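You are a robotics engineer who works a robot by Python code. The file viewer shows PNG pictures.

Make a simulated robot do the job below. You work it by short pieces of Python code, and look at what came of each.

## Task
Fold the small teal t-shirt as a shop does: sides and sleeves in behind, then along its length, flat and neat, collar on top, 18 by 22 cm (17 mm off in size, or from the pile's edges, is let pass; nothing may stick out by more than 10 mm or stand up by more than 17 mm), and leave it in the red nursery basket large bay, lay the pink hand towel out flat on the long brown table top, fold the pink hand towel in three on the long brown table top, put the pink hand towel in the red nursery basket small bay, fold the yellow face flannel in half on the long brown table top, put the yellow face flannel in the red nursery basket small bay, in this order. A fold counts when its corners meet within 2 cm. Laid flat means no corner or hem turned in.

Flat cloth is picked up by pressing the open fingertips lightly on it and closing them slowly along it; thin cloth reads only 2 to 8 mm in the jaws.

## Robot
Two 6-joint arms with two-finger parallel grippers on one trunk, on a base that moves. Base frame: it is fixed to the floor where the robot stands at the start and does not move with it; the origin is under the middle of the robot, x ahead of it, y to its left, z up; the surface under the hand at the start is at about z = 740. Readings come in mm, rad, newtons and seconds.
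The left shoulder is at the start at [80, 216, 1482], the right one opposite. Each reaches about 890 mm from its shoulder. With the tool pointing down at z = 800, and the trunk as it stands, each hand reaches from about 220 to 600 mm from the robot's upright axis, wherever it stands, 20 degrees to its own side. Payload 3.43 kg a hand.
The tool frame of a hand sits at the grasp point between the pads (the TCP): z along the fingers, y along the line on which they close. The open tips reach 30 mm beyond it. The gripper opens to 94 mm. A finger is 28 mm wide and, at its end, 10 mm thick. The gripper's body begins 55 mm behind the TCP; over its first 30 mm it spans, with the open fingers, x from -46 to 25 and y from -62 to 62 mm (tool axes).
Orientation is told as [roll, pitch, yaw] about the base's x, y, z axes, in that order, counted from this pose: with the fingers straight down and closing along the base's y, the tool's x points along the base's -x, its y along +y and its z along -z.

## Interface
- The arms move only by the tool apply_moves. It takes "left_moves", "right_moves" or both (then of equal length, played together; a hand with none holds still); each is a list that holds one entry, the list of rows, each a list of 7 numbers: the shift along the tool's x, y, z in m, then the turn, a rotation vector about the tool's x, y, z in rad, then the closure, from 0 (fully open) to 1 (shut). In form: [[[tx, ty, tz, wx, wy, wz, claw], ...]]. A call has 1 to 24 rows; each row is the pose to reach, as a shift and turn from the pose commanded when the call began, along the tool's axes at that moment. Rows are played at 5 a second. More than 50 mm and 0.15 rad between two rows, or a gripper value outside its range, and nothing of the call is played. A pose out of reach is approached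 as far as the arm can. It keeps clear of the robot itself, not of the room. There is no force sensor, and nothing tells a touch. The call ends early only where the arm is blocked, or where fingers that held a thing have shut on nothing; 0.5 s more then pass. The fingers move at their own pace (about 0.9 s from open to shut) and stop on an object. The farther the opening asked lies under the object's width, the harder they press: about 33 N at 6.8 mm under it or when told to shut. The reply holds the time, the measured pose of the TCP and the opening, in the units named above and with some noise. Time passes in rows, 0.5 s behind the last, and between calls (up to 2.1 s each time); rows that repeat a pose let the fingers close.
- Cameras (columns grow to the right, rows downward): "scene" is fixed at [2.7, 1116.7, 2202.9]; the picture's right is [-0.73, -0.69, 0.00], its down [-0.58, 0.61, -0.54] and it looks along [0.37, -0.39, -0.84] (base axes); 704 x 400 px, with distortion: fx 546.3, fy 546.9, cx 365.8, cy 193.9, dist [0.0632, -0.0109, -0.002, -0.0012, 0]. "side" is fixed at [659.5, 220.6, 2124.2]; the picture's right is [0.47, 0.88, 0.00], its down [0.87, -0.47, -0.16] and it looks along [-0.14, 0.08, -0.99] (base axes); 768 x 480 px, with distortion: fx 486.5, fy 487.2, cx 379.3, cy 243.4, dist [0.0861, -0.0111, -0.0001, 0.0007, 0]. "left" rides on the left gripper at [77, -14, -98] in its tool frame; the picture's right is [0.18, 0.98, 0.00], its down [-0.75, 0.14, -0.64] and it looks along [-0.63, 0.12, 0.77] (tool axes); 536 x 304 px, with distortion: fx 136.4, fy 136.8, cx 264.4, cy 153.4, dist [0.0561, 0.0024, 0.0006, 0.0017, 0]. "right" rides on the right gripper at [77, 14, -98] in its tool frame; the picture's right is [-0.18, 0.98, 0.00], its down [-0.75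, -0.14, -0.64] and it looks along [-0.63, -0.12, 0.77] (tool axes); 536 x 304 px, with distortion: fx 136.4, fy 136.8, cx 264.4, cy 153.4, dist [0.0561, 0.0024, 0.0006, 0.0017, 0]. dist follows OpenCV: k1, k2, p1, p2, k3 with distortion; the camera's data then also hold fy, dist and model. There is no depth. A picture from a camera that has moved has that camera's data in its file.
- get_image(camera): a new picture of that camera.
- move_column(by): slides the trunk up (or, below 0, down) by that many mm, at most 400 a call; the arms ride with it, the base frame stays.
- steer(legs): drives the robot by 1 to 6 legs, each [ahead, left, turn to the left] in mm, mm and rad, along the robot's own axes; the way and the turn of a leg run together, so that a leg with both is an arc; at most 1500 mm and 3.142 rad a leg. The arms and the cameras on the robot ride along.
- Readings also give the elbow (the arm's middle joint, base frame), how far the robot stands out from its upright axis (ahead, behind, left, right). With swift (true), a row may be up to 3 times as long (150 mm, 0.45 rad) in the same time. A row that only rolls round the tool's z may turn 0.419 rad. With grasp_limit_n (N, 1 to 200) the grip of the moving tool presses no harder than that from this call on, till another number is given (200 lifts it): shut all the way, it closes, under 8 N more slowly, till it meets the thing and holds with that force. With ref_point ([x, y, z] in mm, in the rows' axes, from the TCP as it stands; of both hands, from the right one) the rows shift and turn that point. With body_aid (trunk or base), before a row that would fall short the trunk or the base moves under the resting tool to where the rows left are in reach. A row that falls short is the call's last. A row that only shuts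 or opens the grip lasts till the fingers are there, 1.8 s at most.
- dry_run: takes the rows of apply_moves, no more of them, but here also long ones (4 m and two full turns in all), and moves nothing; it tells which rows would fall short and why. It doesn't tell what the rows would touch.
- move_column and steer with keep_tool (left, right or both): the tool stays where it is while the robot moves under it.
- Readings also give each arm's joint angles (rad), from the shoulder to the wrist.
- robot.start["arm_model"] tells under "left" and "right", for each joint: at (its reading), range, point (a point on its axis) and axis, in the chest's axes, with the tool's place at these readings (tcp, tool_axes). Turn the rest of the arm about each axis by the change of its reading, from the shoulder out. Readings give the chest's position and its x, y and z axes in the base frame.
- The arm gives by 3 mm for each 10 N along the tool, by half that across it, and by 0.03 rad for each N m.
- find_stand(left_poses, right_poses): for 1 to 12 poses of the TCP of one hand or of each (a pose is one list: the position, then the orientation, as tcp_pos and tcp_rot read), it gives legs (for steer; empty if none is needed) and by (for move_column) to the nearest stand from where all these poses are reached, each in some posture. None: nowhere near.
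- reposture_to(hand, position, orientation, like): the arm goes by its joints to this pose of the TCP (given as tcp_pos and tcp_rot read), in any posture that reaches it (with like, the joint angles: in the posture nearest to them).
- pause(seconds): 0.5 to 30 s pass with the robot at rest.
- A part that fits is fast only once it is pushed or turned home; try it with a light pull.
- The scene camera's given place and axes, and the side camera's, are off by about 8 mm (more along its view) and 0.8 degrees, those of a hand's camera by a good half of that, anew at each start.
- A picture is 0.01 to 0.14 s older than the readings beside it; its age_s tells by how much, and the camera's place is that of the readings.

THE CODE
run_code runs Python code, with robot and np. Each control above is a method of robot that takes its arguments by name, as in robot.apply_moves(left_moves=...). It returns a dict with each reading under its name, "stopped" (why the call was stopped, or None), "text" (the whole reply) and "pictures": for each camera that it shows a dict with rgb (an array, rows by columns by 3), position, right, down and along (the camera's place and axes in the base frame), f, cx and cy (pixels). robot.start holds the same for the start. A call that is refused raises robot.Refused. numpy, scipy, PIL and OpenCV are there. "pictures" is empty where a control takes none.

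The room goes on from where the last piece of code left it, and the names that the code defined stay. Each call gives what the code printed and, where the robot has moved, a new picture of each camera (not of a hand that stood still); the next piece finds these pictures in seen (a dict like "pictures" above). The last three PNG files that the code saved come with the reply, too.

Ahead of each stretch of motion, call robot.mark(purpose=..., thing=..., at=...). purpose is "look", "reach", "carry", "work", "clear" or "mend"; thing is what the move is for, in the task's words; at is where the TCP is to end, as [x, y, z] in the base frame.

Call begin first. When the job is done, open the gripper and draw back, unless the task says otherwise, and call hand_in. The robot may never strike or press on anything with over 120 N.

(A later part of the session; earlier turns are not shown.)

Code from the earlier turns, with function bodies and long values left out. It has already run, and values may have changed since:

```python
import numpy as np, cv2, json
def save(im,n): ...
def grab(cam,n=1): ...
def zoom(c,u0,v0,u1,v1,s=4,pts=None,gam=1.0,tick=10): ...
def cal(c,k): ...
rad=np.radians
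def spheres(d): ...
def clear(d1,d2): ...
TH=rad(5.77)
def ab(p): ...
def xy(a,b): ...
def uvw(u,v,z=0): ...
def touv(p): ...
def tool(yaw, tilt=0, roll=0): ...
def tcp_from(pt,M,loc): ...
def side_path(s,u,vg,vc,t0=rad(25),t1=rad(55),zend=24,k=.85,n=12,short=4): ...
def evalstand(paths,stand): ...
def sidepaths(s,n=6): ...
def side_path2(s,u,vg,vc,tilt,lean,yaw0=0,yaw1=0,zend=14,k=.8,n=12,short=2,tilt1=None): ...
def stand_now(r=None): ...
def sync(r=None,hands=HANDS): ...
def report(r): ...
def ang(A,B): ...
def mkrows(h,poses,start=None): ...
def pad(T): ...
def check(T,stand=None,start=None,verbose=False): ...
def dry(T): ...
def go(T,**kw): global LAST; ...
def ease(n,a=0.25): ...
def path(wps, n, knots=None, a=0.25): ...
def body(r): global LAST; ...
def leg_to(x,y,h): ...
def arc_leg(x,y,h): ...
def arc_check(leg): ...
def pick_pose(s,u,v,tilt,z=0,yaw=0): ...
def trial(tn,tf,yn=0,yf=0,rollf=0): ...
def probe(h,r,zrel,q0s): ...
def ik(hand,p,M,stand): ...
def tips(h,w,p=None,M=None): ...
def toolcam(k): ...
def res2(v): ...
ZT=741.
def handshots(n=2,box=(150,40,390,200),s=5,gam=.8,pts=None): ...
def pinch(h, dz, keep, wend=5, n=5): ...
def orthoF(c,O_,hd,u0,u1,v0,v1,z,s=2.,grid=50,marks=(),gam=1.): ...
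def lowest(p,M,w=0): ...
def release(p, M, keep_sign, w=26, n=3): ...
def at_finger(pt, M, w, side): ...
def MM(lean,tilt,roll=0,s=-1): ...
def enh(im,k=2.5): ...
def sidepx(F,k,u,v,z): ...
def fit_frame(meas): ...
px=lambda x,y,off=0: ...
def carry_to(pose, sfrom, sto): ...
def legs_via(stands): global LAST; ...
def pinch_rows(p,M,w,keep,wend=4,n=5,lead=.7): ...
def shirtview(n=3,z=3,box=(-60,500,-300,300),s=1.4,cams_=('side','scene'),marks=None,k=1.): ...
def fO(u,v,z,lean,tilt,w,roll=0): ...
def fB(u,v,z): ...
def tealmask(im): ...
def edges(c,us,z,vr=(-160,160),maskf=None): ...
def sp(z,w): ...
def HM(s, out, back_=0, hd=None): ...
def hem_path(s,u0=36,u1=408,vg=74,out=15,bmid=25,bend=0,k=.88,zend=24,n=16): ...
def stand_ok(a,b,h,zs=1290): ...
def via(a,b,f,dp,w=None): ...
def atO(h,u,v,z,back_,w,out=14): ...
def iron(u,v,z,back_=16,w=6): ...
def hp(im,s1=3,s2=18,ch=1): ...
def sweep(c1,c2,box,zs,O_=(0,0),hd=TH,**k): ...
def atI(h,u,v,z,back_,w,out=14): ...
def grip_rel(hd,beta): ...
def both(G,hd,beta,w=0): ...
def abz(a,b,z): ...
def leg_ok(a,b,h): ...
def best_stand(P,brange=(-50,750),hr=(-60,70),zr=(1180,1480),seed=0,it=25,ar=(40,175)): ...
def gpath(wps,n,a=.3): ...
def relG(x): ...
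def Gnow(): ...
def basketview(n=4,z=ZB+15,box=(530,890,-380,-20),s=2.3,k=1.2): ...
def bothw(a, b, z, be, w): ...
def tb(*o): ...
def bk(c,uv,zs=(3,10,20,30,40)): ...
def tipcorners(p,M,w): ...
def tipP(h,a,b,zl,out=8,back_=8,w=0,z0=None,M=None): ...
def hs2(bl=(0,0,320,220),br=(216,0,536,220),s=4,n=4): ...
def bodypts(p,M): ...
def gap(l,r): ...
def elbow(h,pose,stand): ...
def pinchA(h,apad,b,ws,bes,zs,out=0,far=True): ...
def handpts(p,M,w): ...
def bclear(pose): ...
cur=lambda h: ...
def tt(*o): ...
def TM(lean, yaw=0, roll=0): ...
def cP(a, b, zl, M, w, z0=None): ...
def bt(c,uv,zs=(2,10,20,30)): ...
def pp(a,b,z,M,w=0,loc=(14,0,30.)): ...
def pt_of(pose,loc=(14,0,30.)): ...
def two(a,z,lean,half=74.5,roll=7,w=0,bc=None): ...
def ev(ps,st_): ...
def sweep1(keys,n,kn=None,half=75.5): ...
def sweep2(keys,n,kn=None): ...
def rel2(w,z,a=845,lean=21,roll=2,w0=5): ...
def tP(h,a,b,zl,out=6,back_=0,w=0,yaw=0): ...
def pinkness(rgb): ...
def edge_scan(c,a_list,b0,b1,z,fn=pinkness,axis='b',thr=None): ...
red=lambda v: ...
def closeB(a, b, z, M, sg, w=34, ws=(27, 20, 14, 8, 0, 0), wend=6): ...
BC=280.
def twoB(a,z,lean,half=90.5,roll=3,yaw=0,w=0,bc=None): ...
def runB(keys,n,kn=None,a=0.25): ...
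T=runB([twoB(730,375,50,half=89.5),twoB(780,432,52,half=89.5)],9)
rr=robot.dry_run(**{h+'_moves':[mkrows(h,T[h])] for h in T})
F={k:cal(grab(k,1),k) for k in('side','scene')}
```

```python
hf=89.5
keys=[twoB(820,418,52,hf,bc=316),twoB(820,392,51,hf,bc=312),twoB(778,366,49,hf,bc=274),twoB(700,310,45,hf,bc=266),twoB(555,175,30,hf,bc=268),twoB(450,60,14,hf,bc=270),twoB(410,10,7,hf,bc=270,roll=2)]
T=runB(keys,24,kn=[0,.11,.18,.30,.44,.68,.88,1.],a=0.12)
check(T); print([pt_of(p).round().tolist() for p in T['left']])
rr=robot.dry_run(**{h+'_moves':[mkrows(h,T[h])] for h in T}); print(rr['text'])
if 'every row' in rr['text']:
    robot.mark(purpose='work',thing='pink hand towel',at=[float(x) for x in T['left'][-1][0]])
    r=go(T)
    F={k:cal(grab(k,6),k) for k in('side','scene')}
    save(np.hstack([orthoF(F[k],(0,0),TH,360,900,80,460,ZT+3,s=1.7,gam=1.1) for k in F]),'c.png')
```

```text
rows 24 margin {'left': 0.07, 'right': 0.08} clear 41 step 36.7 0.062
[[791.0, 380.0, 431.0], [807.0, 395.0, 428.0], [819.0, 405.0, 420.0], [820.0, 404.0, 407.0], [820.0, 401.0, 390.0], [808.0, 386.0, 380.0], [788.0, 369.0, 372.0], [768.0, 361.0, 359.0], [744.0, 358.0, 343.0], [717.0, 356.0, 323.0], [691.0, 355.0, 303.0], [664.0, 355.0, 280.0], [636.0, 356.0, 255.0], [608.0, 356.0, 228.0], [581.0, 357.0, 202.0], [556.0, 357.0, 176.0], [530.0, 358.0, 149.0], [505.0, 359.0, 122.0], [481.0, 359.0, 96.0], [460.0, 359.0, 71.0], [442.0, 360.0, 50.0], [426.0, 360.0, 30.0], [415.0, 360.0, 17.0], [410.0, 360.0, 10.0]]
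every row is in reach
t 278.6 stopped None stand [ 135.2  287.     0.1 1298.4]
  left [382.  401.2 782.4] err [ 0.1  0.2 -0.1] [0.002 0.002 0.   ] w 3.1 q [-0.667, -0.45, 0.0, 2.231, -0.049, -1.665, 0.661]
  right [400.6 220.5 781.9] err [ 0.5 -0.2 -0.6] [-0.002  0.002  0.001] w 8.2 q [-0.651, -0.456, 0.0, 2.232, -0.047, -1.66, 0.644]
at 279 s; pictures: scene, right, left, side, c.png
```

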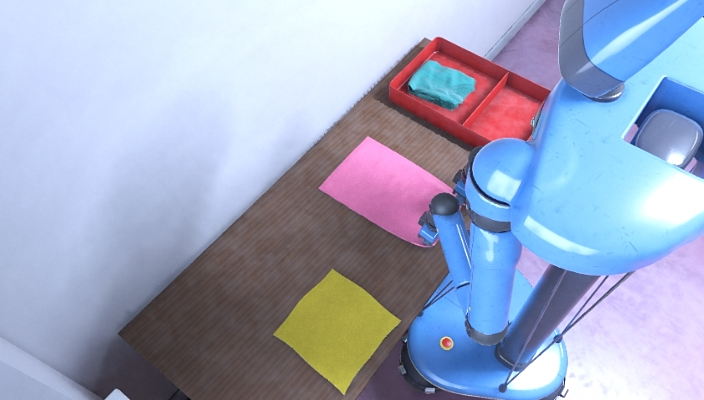

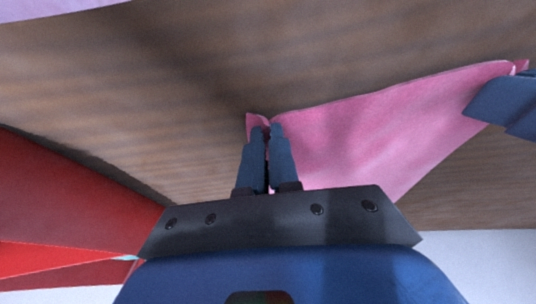

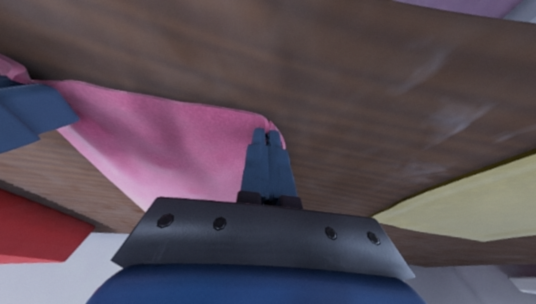

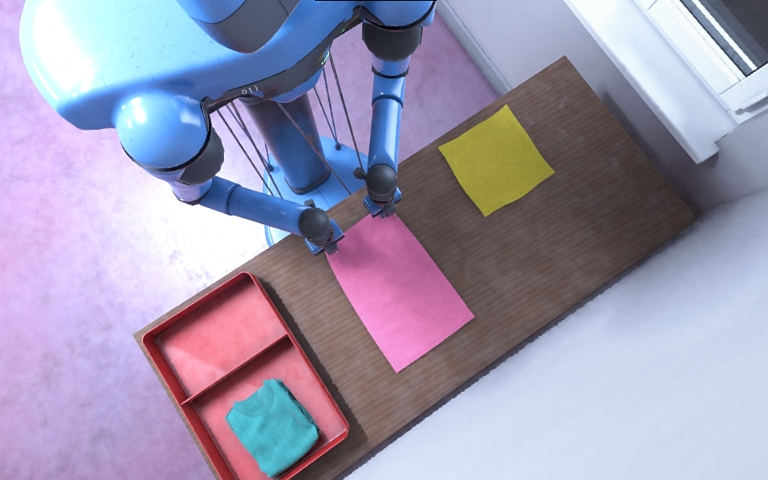

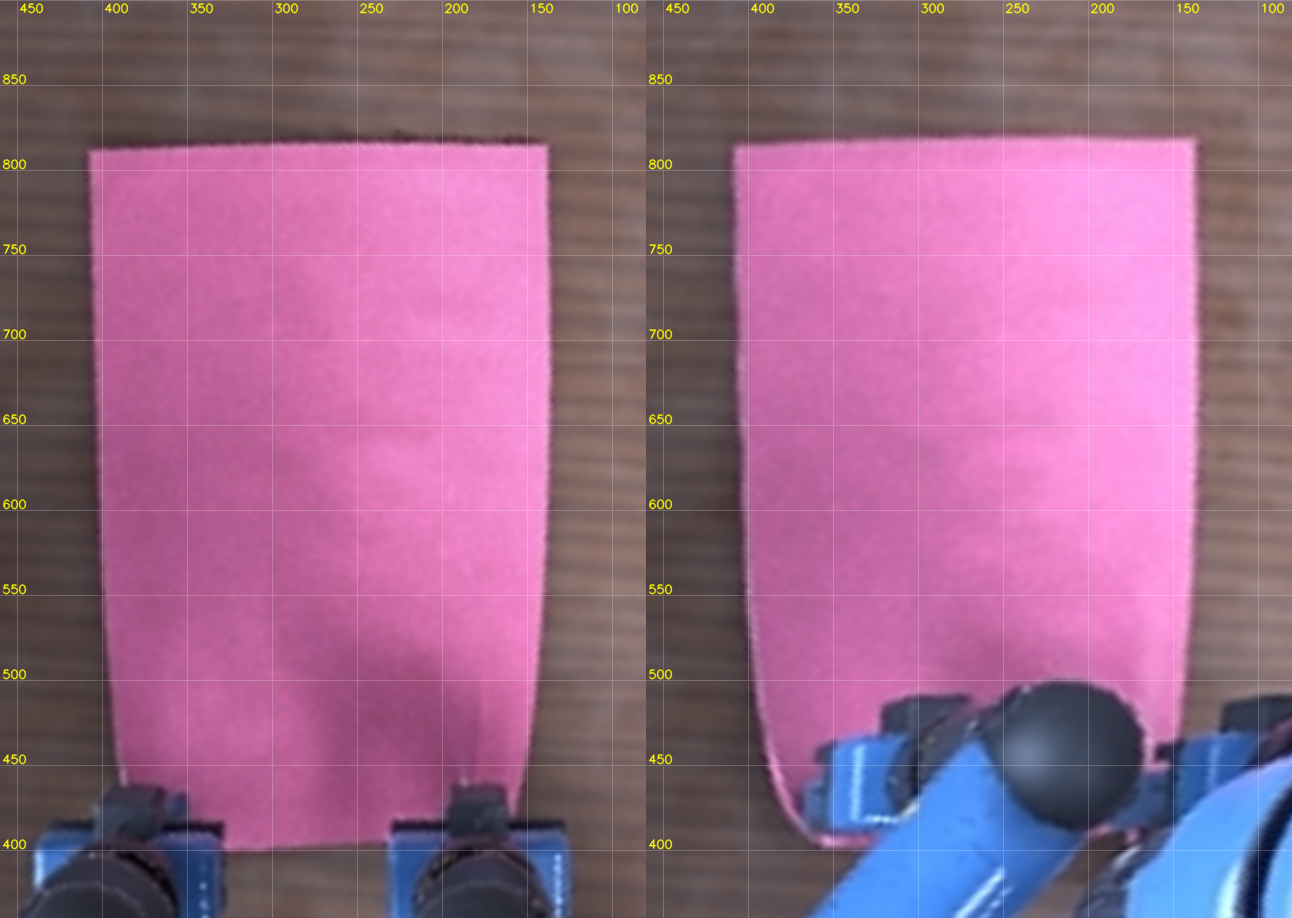

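```python
def rel3(w,z,a=408,lean=6,roll=1.5):
    return cP(a,359.5+max(w-3,0)/2,z,TM(lean,0,roll),w),cP(a,180.5-max(w-8,0)/2,z,TM(lean,0,-roll),w)
seq=[rel3(0,2.2)]+[rel3(w,1.8) for w in (14,22,31,41)]+[rel3(42,14)]
T={'left':[s[0] for s in seq],'right':[s[1] for s in seq]}
hvL=tP('left',432,400,50,out=8,back_=1,w=34); hvR=tP('right',432,140,50,out=8,back_=1,w=34)
T['left']+=path([seq[-1][0],via(seq[-1][0],hvL,.3,(0,0,18)),hvL],13); T['right']+=path([seq[-1][1],via(seq[-1][1],hvR,.3,(0,0,18)),hvR],13)
check(T); print(min(gap(l,r) for l,r in zip(T['left'],T['right'])))
rr=robot.dry_run(**{h+'_moves':[mkrows(h,T[h])] for h in T}); print(rr['text'])
if 'every row' in rr['text']:
    robot.mark(purpose='clear',thing='pink hand towel',at=[float(x) for x in hvL[0]])
    r=go(T)
    cl,cr=hs2((170,50,390,210),(150,50,370,210),s=4,n=4)
    F={k:cal(grab(k,8),k) for k in('side','scene')}
    save(np.hstack([orthoF(F[k],(0,0),TH,360,860,80,460,ZT+3,s=1.8,gam=1.1) for k in F]),'c.png')
```

```text
rows 19 margin {'left': 0.15, 'right': 0.15} clear 39 step 12.2 0.14
59
every row is in reach
t 282.8 stopped None stand [ 135.3  286.9    0.1 1298.4]
  left [388.8 445.4 823.1] err [ 0.1 -0.1 -0. ] [0.001 0.002 0.001] w 33.8 q [-0.29, -0.433, 0.0, 2.347, 0.133, -1.859, -1.239]
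  right [416.9 178.5 822.1] err [ 1.3 -0.  -1. ] [0.001 0.006 0.001] w 35.2 q [-0.265, -0.431, 0.0, 2.342, 0.138, -1.862, -1.264]
at 283 s; pictures: scene, right, left, side, a.png, b.png, c.png
```

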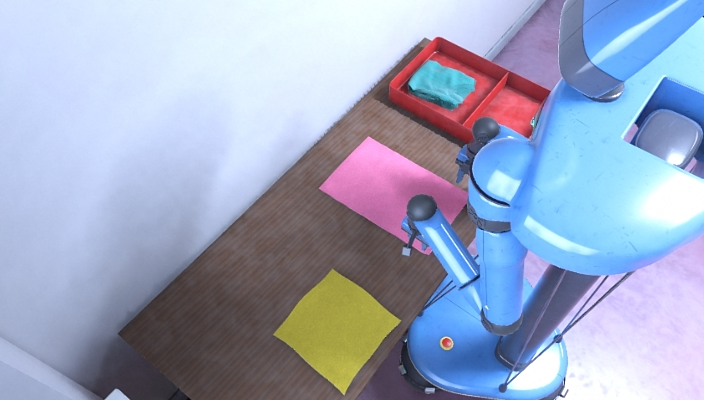

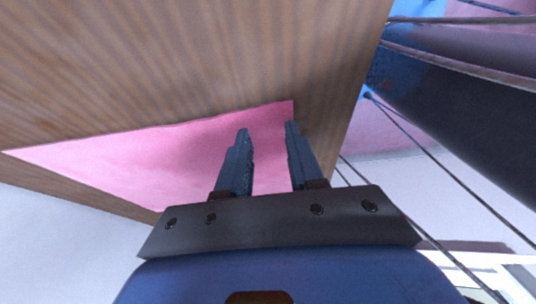

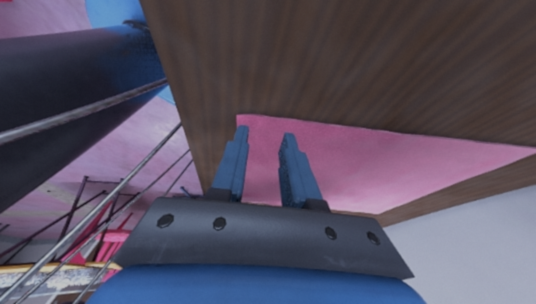

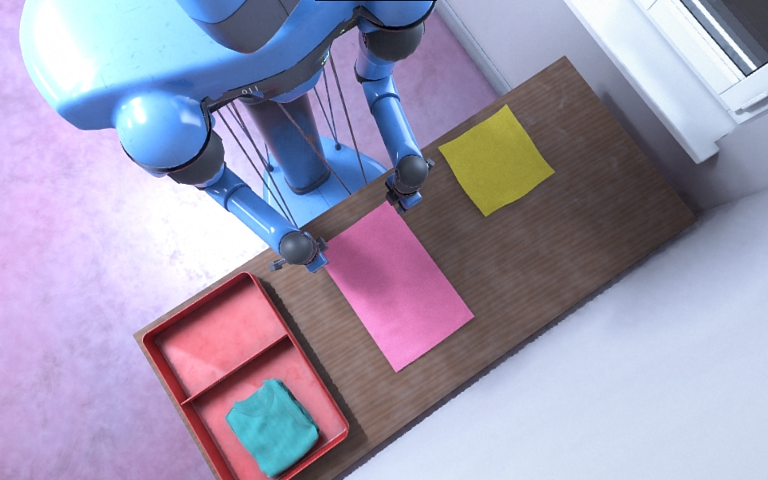

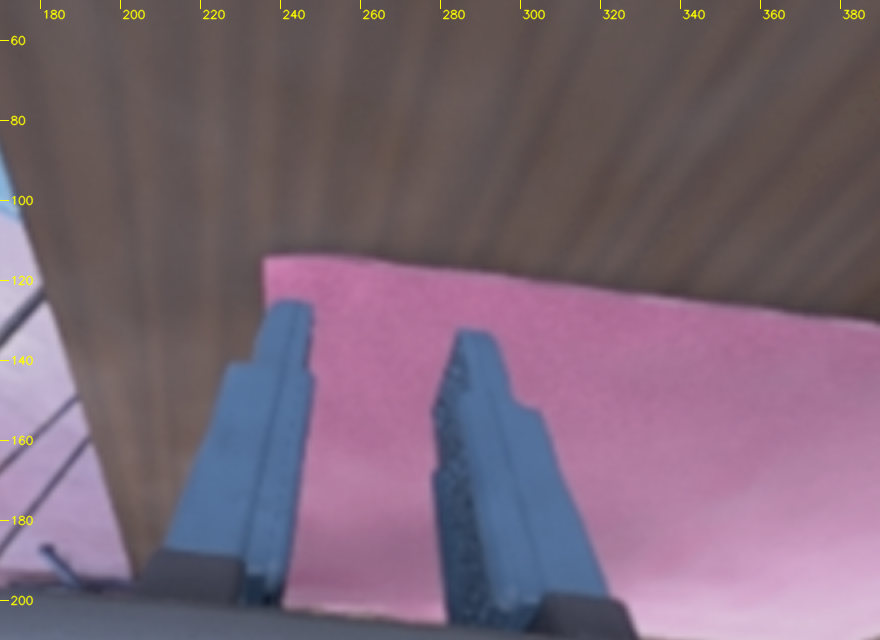

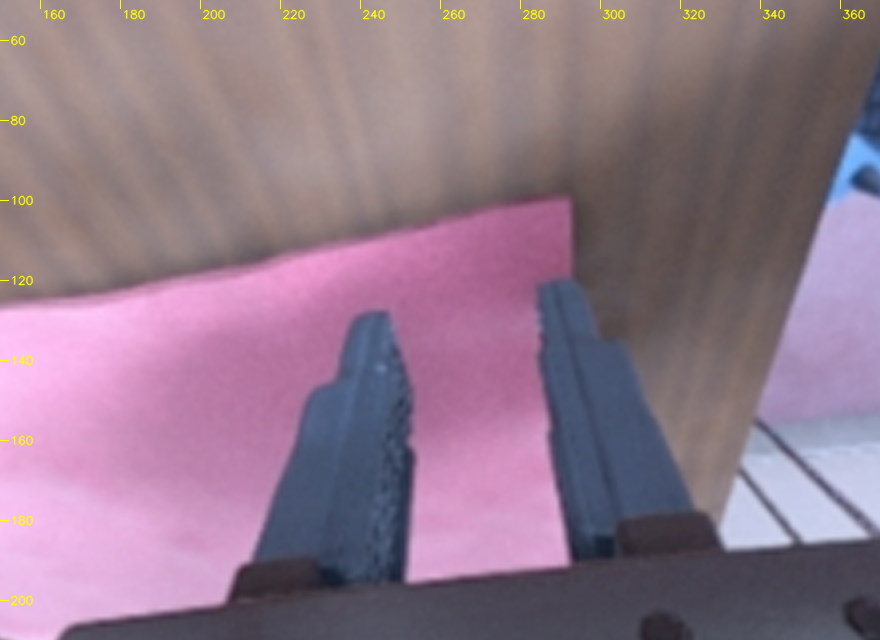

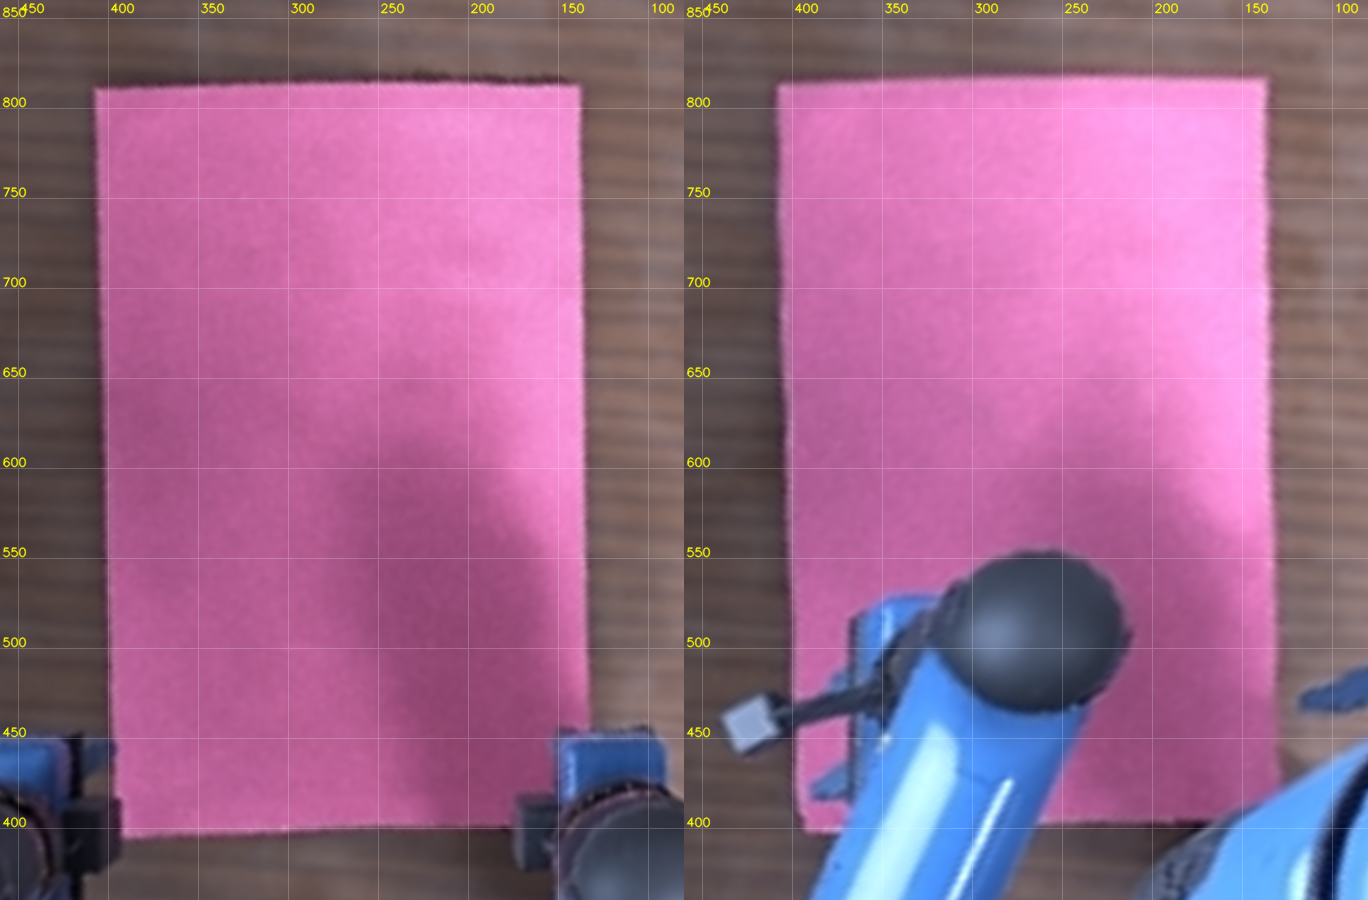

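```python
Sd,Sc=F['side'],F['scene']
print('NL',bt(cl,(235.7,114),(3,)),'NR',bt(cr,(292.7,99),(3,)))
print('left hand: side edge',edge_scan(cl,[410,440,500,560,620,680],425,370,3,red))
print('right hand: side edge',edge_scan(cr,[410,440,500,560,620,680],105,160,3,red))
print('side cam L',edge_scan(Sd,[480,540,600,660,720,780,800],430,370,3,red),'R',edge_scan(Sd,[480,540,600,660,720,780,800],105,160,3,red))
print('near',edge_scan(Sd,[190,230,270,310,350,380],370,430,3,red,axis='a'),'far',edge_scan(Sd,[150,190,230,270,310,350,395],845,785,3,red,axis='a'))
print('scene far',edge_scan(Sc,[150,190,230,270,310,350,395],845,785,3,red,axis='a'))
print('hand near',edge_scan(cl,[385,375],375,412,3,red,axis='a'),edge_scan(cr,[140,150],378,415,3,red,axis='a'))
```

```text
NL [(3, [[396, 392]])] NR [(3, [[399, 131]])]
left hand: side edge [425.0, 397.0, 399.5, 401.5, 402.0, 405.0]
right hand: side edge [130.0, 131.5, 134.5, 137.0, 135.5, 135.0]
side cam L [399.0, 400.5, 402.0, 403.5, 405.0, 406.0, 407.0] R [132.5, 135.5, 136.0, 136.5, 136.5, 138.5, 138.0]
near [401.0, 400.5, 401.0, 398.0, 396.5, 395.5] far [813.0, 814.0, 814.0, 814.0, 813.5, 812.5, 811.0]
scene far [817.5, 818.0, 818.5, 817.5, 816.0, 816.0, 813.0]
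hand near [396.0, 375.0] [399.5, 399.5]
at 283 s; pictures: none, as the robot has not moved
```

```python
def closeA(h,a,b,z,sg,w=34,ws=(27,20,14,8,0,0),wend=7,out=3,back_=0):
    # sg=+1: far finger stays, -1: near finger stays
    return [tP(h,a+sg*(w-max(wi-2.5,wend))/2,b,z,out=out,back_=back_,w=wi) for wi in ws]
T={'left':path([cur('left'),tP('left',421,378,5,out=3,w=34)],4)+[tP('left',421,378,0,out=3,w=34)]+closeA('left',421,378,0,1),
   'right':path([cur('right'),tP('right',424,147.5,5.5,out=3,w=34)],4)+[tP('right',424,147.5,0.7,out=3,w=34)]+closeA('right',424,147.5,0.7,1)}
check(T)
robot.mark(purpose='reach',thing='pink hand towel',at=[float(x) for x in T['left'][-1][0]])
r=go(T); cl,cr=hs2((190,70,340,190),(190,70,340,190),s=5,n=3)
```

```text
rows 11 margin {'left': 0.18, 'right': 0.18} clear 100 step 15.3 0.025
t 290.3 stopped None stand [ 134.2  286.9    0.1 1298.5]
  left [393.8 421.3 773.9] err [-0.3 -0.   2.2] [-0.003 -0.002  0.   ] w 0.0 q [-0.468, -0.393, 0.0, 2.171, 0.049, -1.751, -1.093]
  right [420.6 189.2 774.3] err [-0.   0.   1.9] [ 0.002 -0.005  0.   ] w 4.4 q [-0.386, -0.407, 0.0, 2.18, 0.051, -1.749, -1.176]
at 290 s; pictures: scene, right, left, side, a.png, b.png
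```

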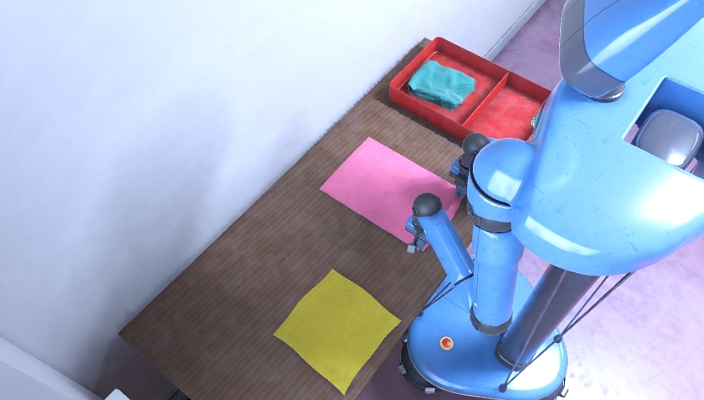

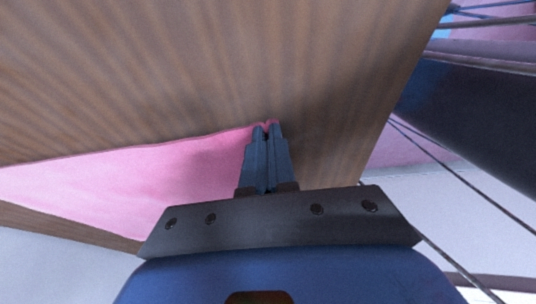

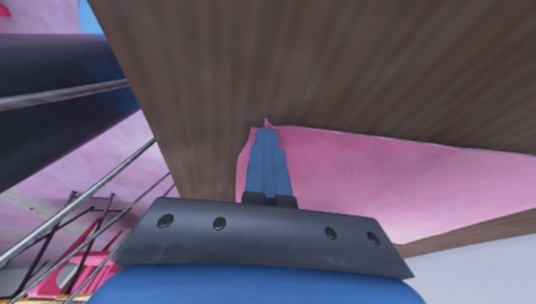

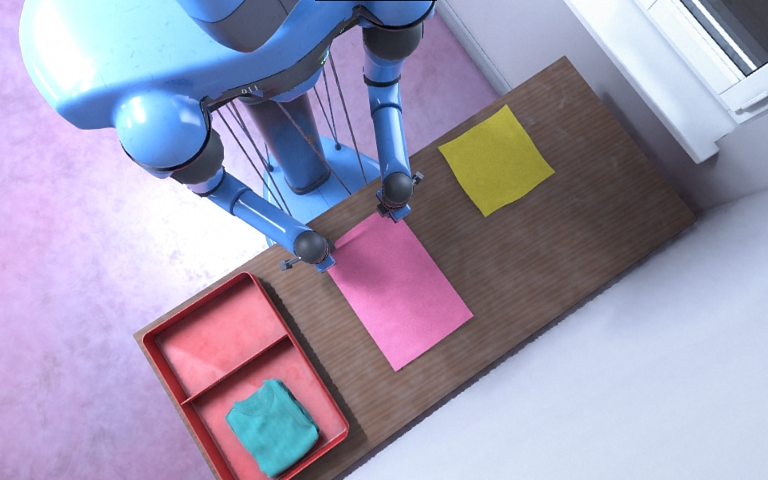

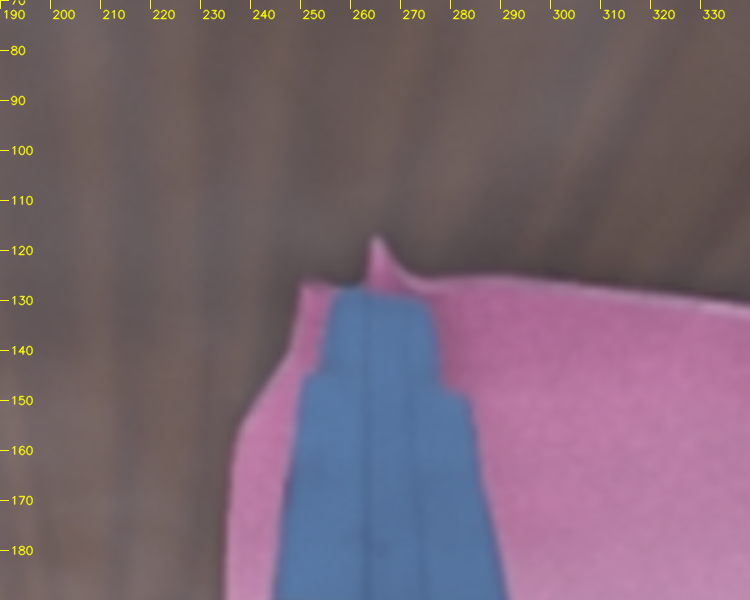

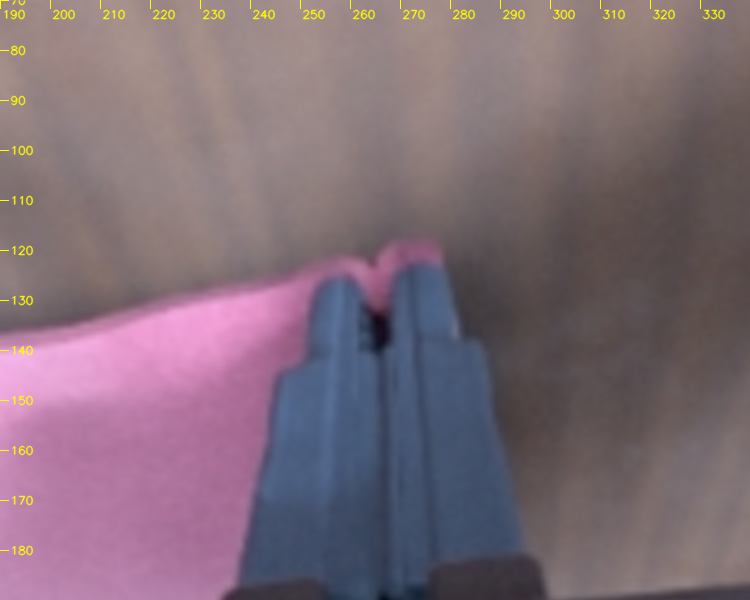

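```python
cl=cal(grab('left',8),'left')
for uv in [(250.5,126),(248,140),(237.5,155),(235,175),(265,117),(273,126),(290,125)]: print(uv,bt(cl,uv,(3,8)))
save(zoom(cl,215,105,315,205,9,gam=0.8),'a.png')
print(ab(tipcorners(*cur('left'))).round())
```

```text
(250.5, 126) [(3, [[418, 391]]), (8, [[418, 394]])]
(248, 140) [(3, [[418, 374]]), (8, [[418, 378]])]
(237.5, 155) [(3, [[408, 350]]), (8, [[409, 355]])]
(235, 175) [(3, [[407, 313]]), (8, [[407, 319]])]
(265, 117) [(3, [[430, 403]]), (8, [[430, 405]])]
(273, 126) [(3, [[440, 395]]), (8, [[439, 398]])]
(290, 125) [(3, [[455, 399]]), (8, [[454, 402]])]
[[434. 364.]
 [424. 364.]
 [434. 364.]
 [444. 364.]
 [434. 392.]
 [424. 392.]
 [434. 392.]
 [444. 392.]]
at 290 s; pictures: a.png
```

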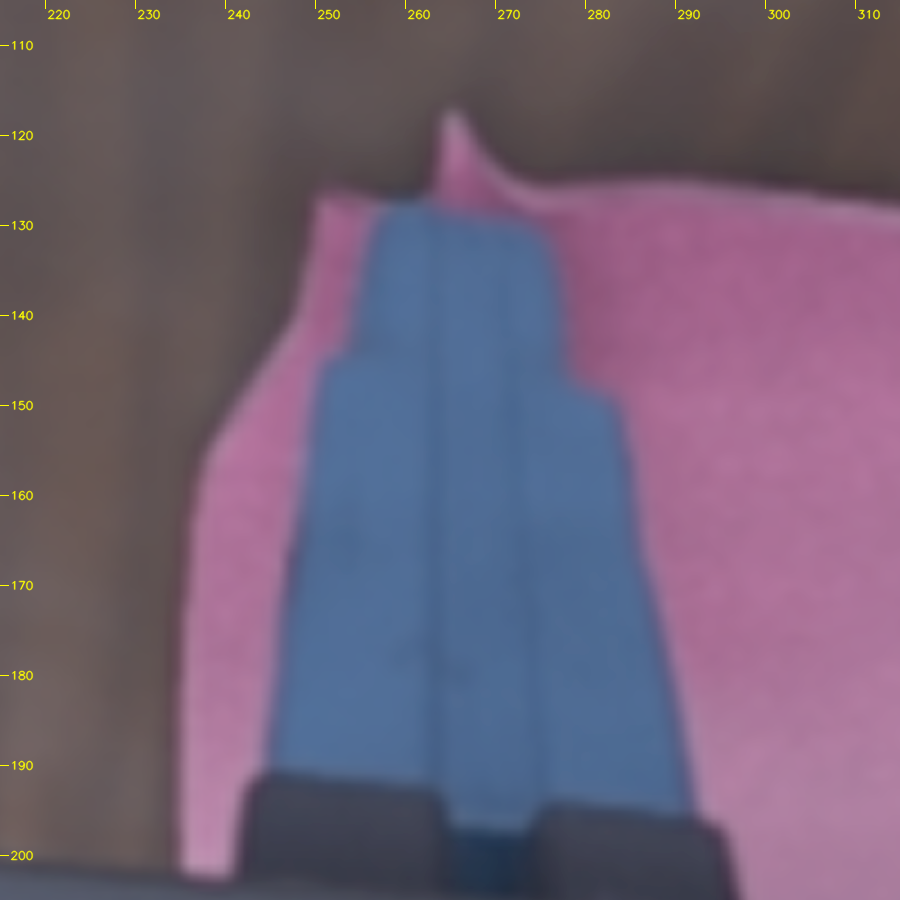

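```python
seq=[tP('left',436-w/2,378,0.5,out=3,w=w) for w in (13,25)]+[tP('left',421,376,7,out=7,w=34),tP('left',421,368,6,out=13,w=34),tP('left',421,366,0,out=13,w=34)]
robot.mark(purpose='mend',thing='pink hand towel',at=[float(x) for x in seq[-1][0]])
T={'left':seq}; check(T); r=go(T)
cl=cal(grab('left',6),'left'); save(zoom(cl,200,90,340,200,7,gam=0.8),'a.png'); print(ab(tipcorners(*cur('left'))).round())
```

```text
rows 5 margin {'left': 0.26, 'right': 0.26} clear 100 step 7.7 0.105
t 291.8 stopped None stand [ 134.2  287.2    0.1 1298.6]
  left [381.3 413.6 775.2] err [-0.1  0.4  1.8] [ 0.    -0.003  0.002] w 33.5 q [-0.367, -0.464, 0.0, 2.204, 0.211, -1.653, -1.175]
  right [420.7 189.2 774.3] err [0.1 0.  1.9] [ 0.002 -0.005  0.   ] w 4.4 q [-0.386, -0.407, 0.0, 2.18, 0.049, -1.749, -1.176]
[[404. 352.]
 [394. 352.]
 [438. 352.]
 [448. 352.]
 [404. 380.]
 [394. 380.]
 [438. 380.]
 [448. 380.]]
at 292 s; pictures: scene, left, side, a.png
```

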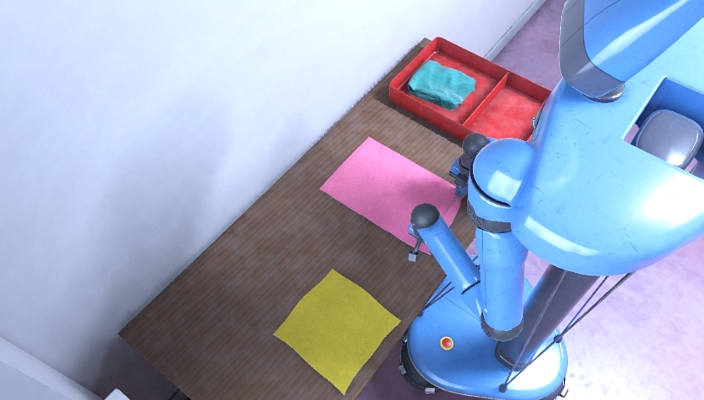

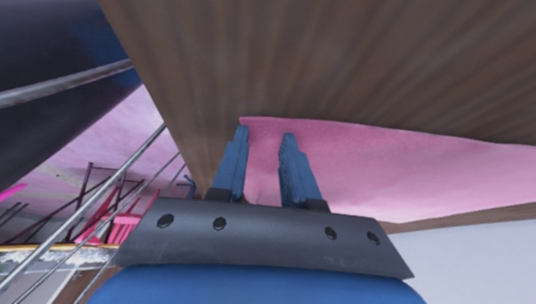

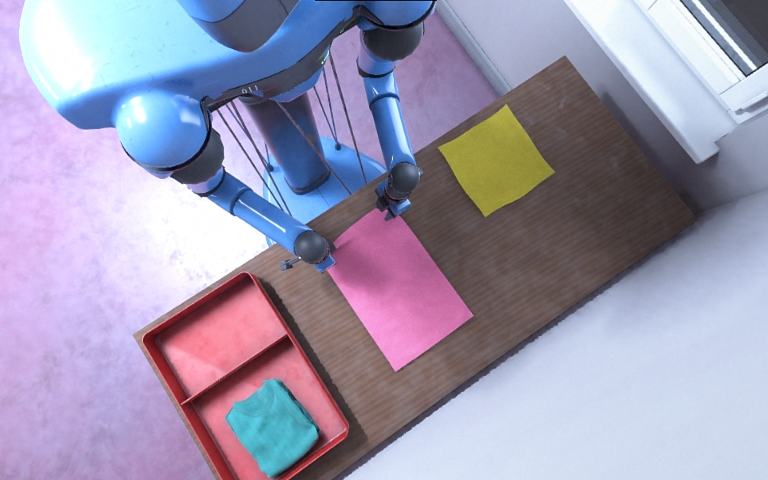

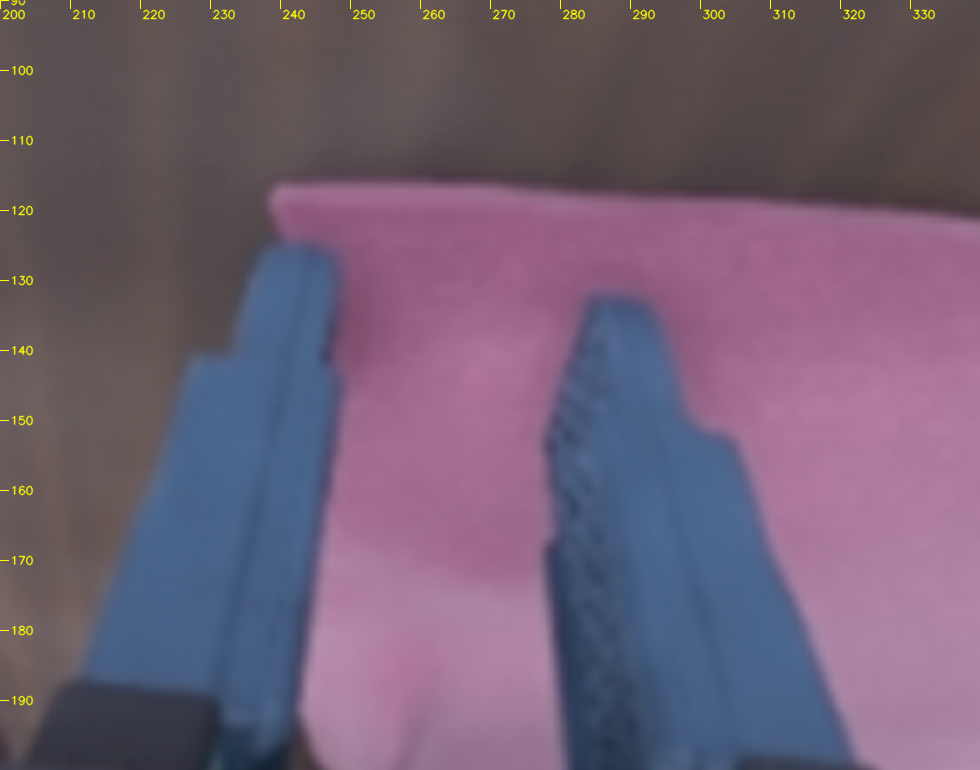

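```python
print(bt(cl,(238.5,117),(3,)))
T={'left':closeA('left',421,366,-0.3,1,out=13)}; r=go(T)
cl=cal(grab('left',4),'left'); save(zoom(cl,200,90,340,200,6,gam=0.8),'a.png')
```

```text
[(3, [[394, 388]])]
t 298.1 stopped None stand [ 134.1  287.     0.1 1298.5]
  left [394.  415.  775.4] err [-0.8  0.5  2.3] [ 0.    -0.003  0.002] w 6.5 q [-0.342, -0.429, 0.0, 2.183, 0.215, -1.672, -1.196]
  right [420.6 189.2 774.3] err [-0.   0.   1.9] [ 0.002 -0.005  0.   ] w 4.4 q [-0.386, -0.407, 0.0, 2.18, 0.051, -1.749, -1.176]
at 298 s; pictures: scene, left, side, a.png
```

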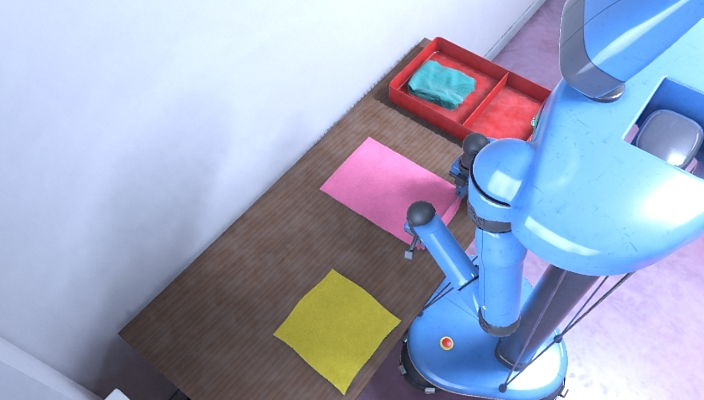

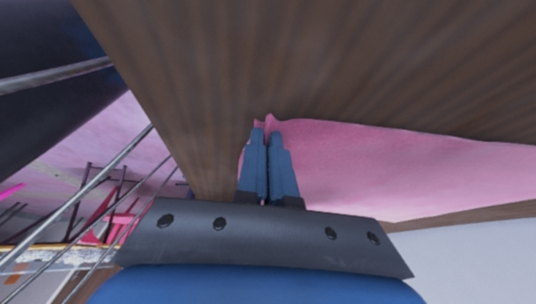

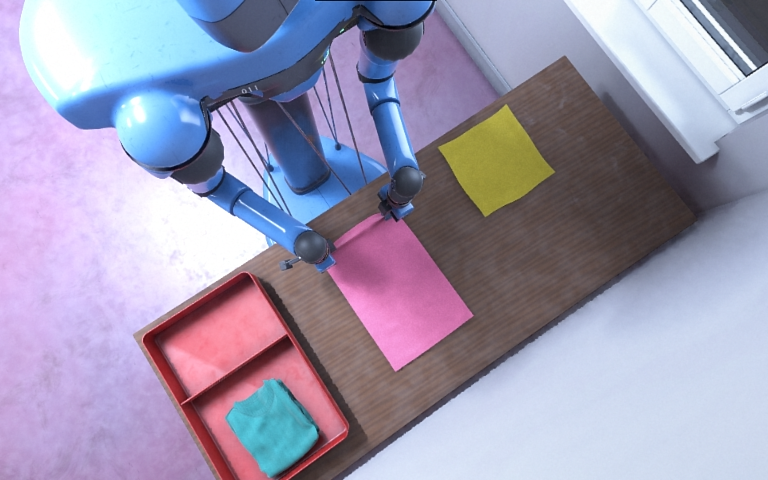

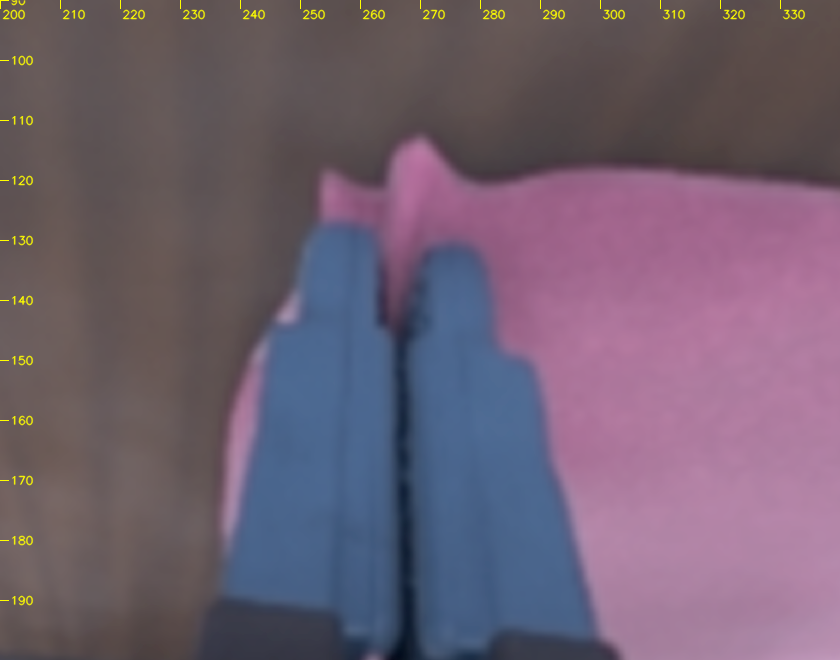

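```python
def foldkeys(h,a0,b0,a1,b1,out0,out1,be1,prof):
    return [tP(h,a0+(a1-a0)*f,b0+(b1-b0)*f,z,out=out0+(out1-out0)*f,back_=be1*g,w=0) for f,z,g in prof]
prof=[(.09,42,.12),(.29,78,.35),(.56,90,.62),(.83,60,.88),(.97,26,1),(1,10,1)]
T={'left':path([cur('left')]+foldkeys('left',434.5,366,617,373,13,9,-24,prof),16,a=.2),'right':path([cur('right')]+foldkeys('right',437.5,147.5,621.5,153,3,5,-24,prof),16,a=.2)}
check(T)
rr=robot.dry_run(**{h+'_moves':[mkrows(h,T[h])] for h in T}); print(rr['text'])
if 'every row' in rr['text']:
    robot.mark(purpose='work',thing='pink hand towel',at=[float(x) for x in T['left'][-1][0]])
    r=go(T)
    cl,cr=hs2((100,40,400,220),(130,40,430,220),s=3.5,n=4)
    F={k:cal(grab(k,6),k) for k in('side','scene')}
    save(np.hstack([orthoF(F[k],(0,0),TH,460,860,80,460,ZT+5,s=1.8,gam=1.1) for k in F]),'c.png')
```

```text
rows 16 margin {'left': -0.26, 'right': -0.3} clear 110 step 20.6 0.041
left hand would fall short: row 5, 6, 7, 8, 9, 10, 11, 12, 13, 14, 15, 16 (row 5: joint 5 at its end (1 is at the shoulder); short by 9.0 mm and 0.017 rad; the last pose is in reach with the trunk moved by 50.0 mm; with body_aid the robot looks for a place from which the rows are in reach)
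right hand would fall short: row 4, 5, 6, 7, 8, 9, 10, 11, 12, 13, 14, 15, 16 (row 4: joint 5 at its end (1 is at the shoulder); short by 3.0 mm and 0.0 rad; the last pose is in reach with the trunk moved by 50.0 mm; with body_aid the robot looks for a place from which the rows are in reach)
at 298 s; pictures: scene, side
```

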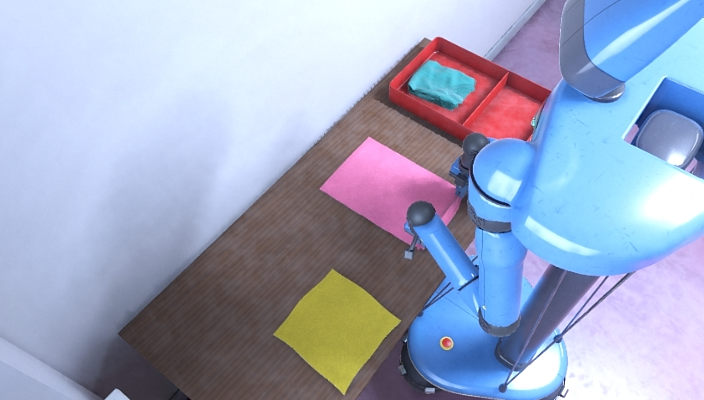

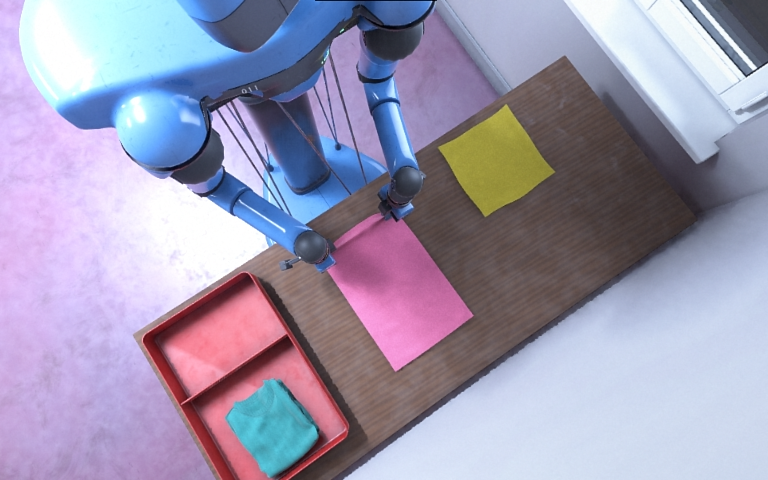

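```python
def maxlean(h,a,b,z,out,st_=None,m=0.04):
    st_=st_ or stand_now()
    for be in np.arange(-40,40,1.):
        p=tP(h,a,b,z,out=out,back_=be); q,mg,d=ik(h,p[0],p[1],st_)
        if mg>=m: return be
for f,z,g in prof+[(1,5,1),(1.2,10,1)]:
    print(f,z,maxlean('left',434.5+182*f,370,z,10),maxlean('right',437.5+184*f,150,z,4))
```

```text
0.09 42 -6.0 -3.0
0.29 78 2.0 5.0
0.56 90 6.0 8.0
0.83 60 0.0 2.0
0.97 26 -9.0 -7.0
1 10 -13.0 -11.0
1 5 -15.0 -12.0
1.2 10 -18.0 -16.0
at 298 s; pictures: none, as the robot has not moved
```

```python
def foldkeys2(h,a0,b0,a1,b1,out0,out1,prof):
    return [tP(h,a0+(a1-a0)*f,b0+(b1-b0)*f,z,out=out0+(out1-out0)*f,back_=be,w=0) for f,z,be in prof]
prof=[(.09,40,2),(.29,74,6),(.56,84,8),(.83,56,2),(.97,25,-6),(1,9,-10.5)]
T={'left':path([cur('left')]+foldkeys2('left',434.5,366,617,373,13,9,prof),16,a=.2),'right':path([cur('right')]+foldkeys2('right',437.5,147.5,621.5,153,3,6,prof),16,a=.2)}
check(T)
rr=robot.dry_run(**{h+'_moves':[mkrows(h,T[h])] for h in T}); print(rr['text'])
if 'every row' in rr['text']:
    robot.mark(purpose='work',thing='pink hand towel',at=[float(x) for x in T['left'][-1][0]])
    r=go(T)
    cl,cr=hs2((100,40,400,220),(130,40,430,220),s=3.5,n=4)
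    F={k:cal(grab(k,6),k) for k in('side','scene')}
    save(np.hstack([orthoF(F[k],(0,0),TH,460,860,80,460,ZT+5,s=1.8,gam=1.1) for k in F]),'c.png')
```

```text
rows 16 margin {'left': 0.07, 'right': 0.06} clear 113 step 20.3 0.058
every row is in reach
t 301.8 stopped None stand [ 135.3  286.9    0.1 1298.5]
  left [581.1 438.8 783.2] err [-0.2  0.4  0.1] [ 0.003 -0.007 -0.003] w 3.6 q [-0.185, 0.187, 0.0, 1.606, 0.197, -1.93, -1.318]
  right [609.4 212.  782.2] err [ 0.7 -0.1 -0.4] [ 0.    -0.001  0.001] w 4.4 q [-0.171, 0.202, 0.0, 1.583, 0.143, -1.944, -1.351]
at 302 s; pictures: scene, right, left, side, a.png, b.png, c.png
```

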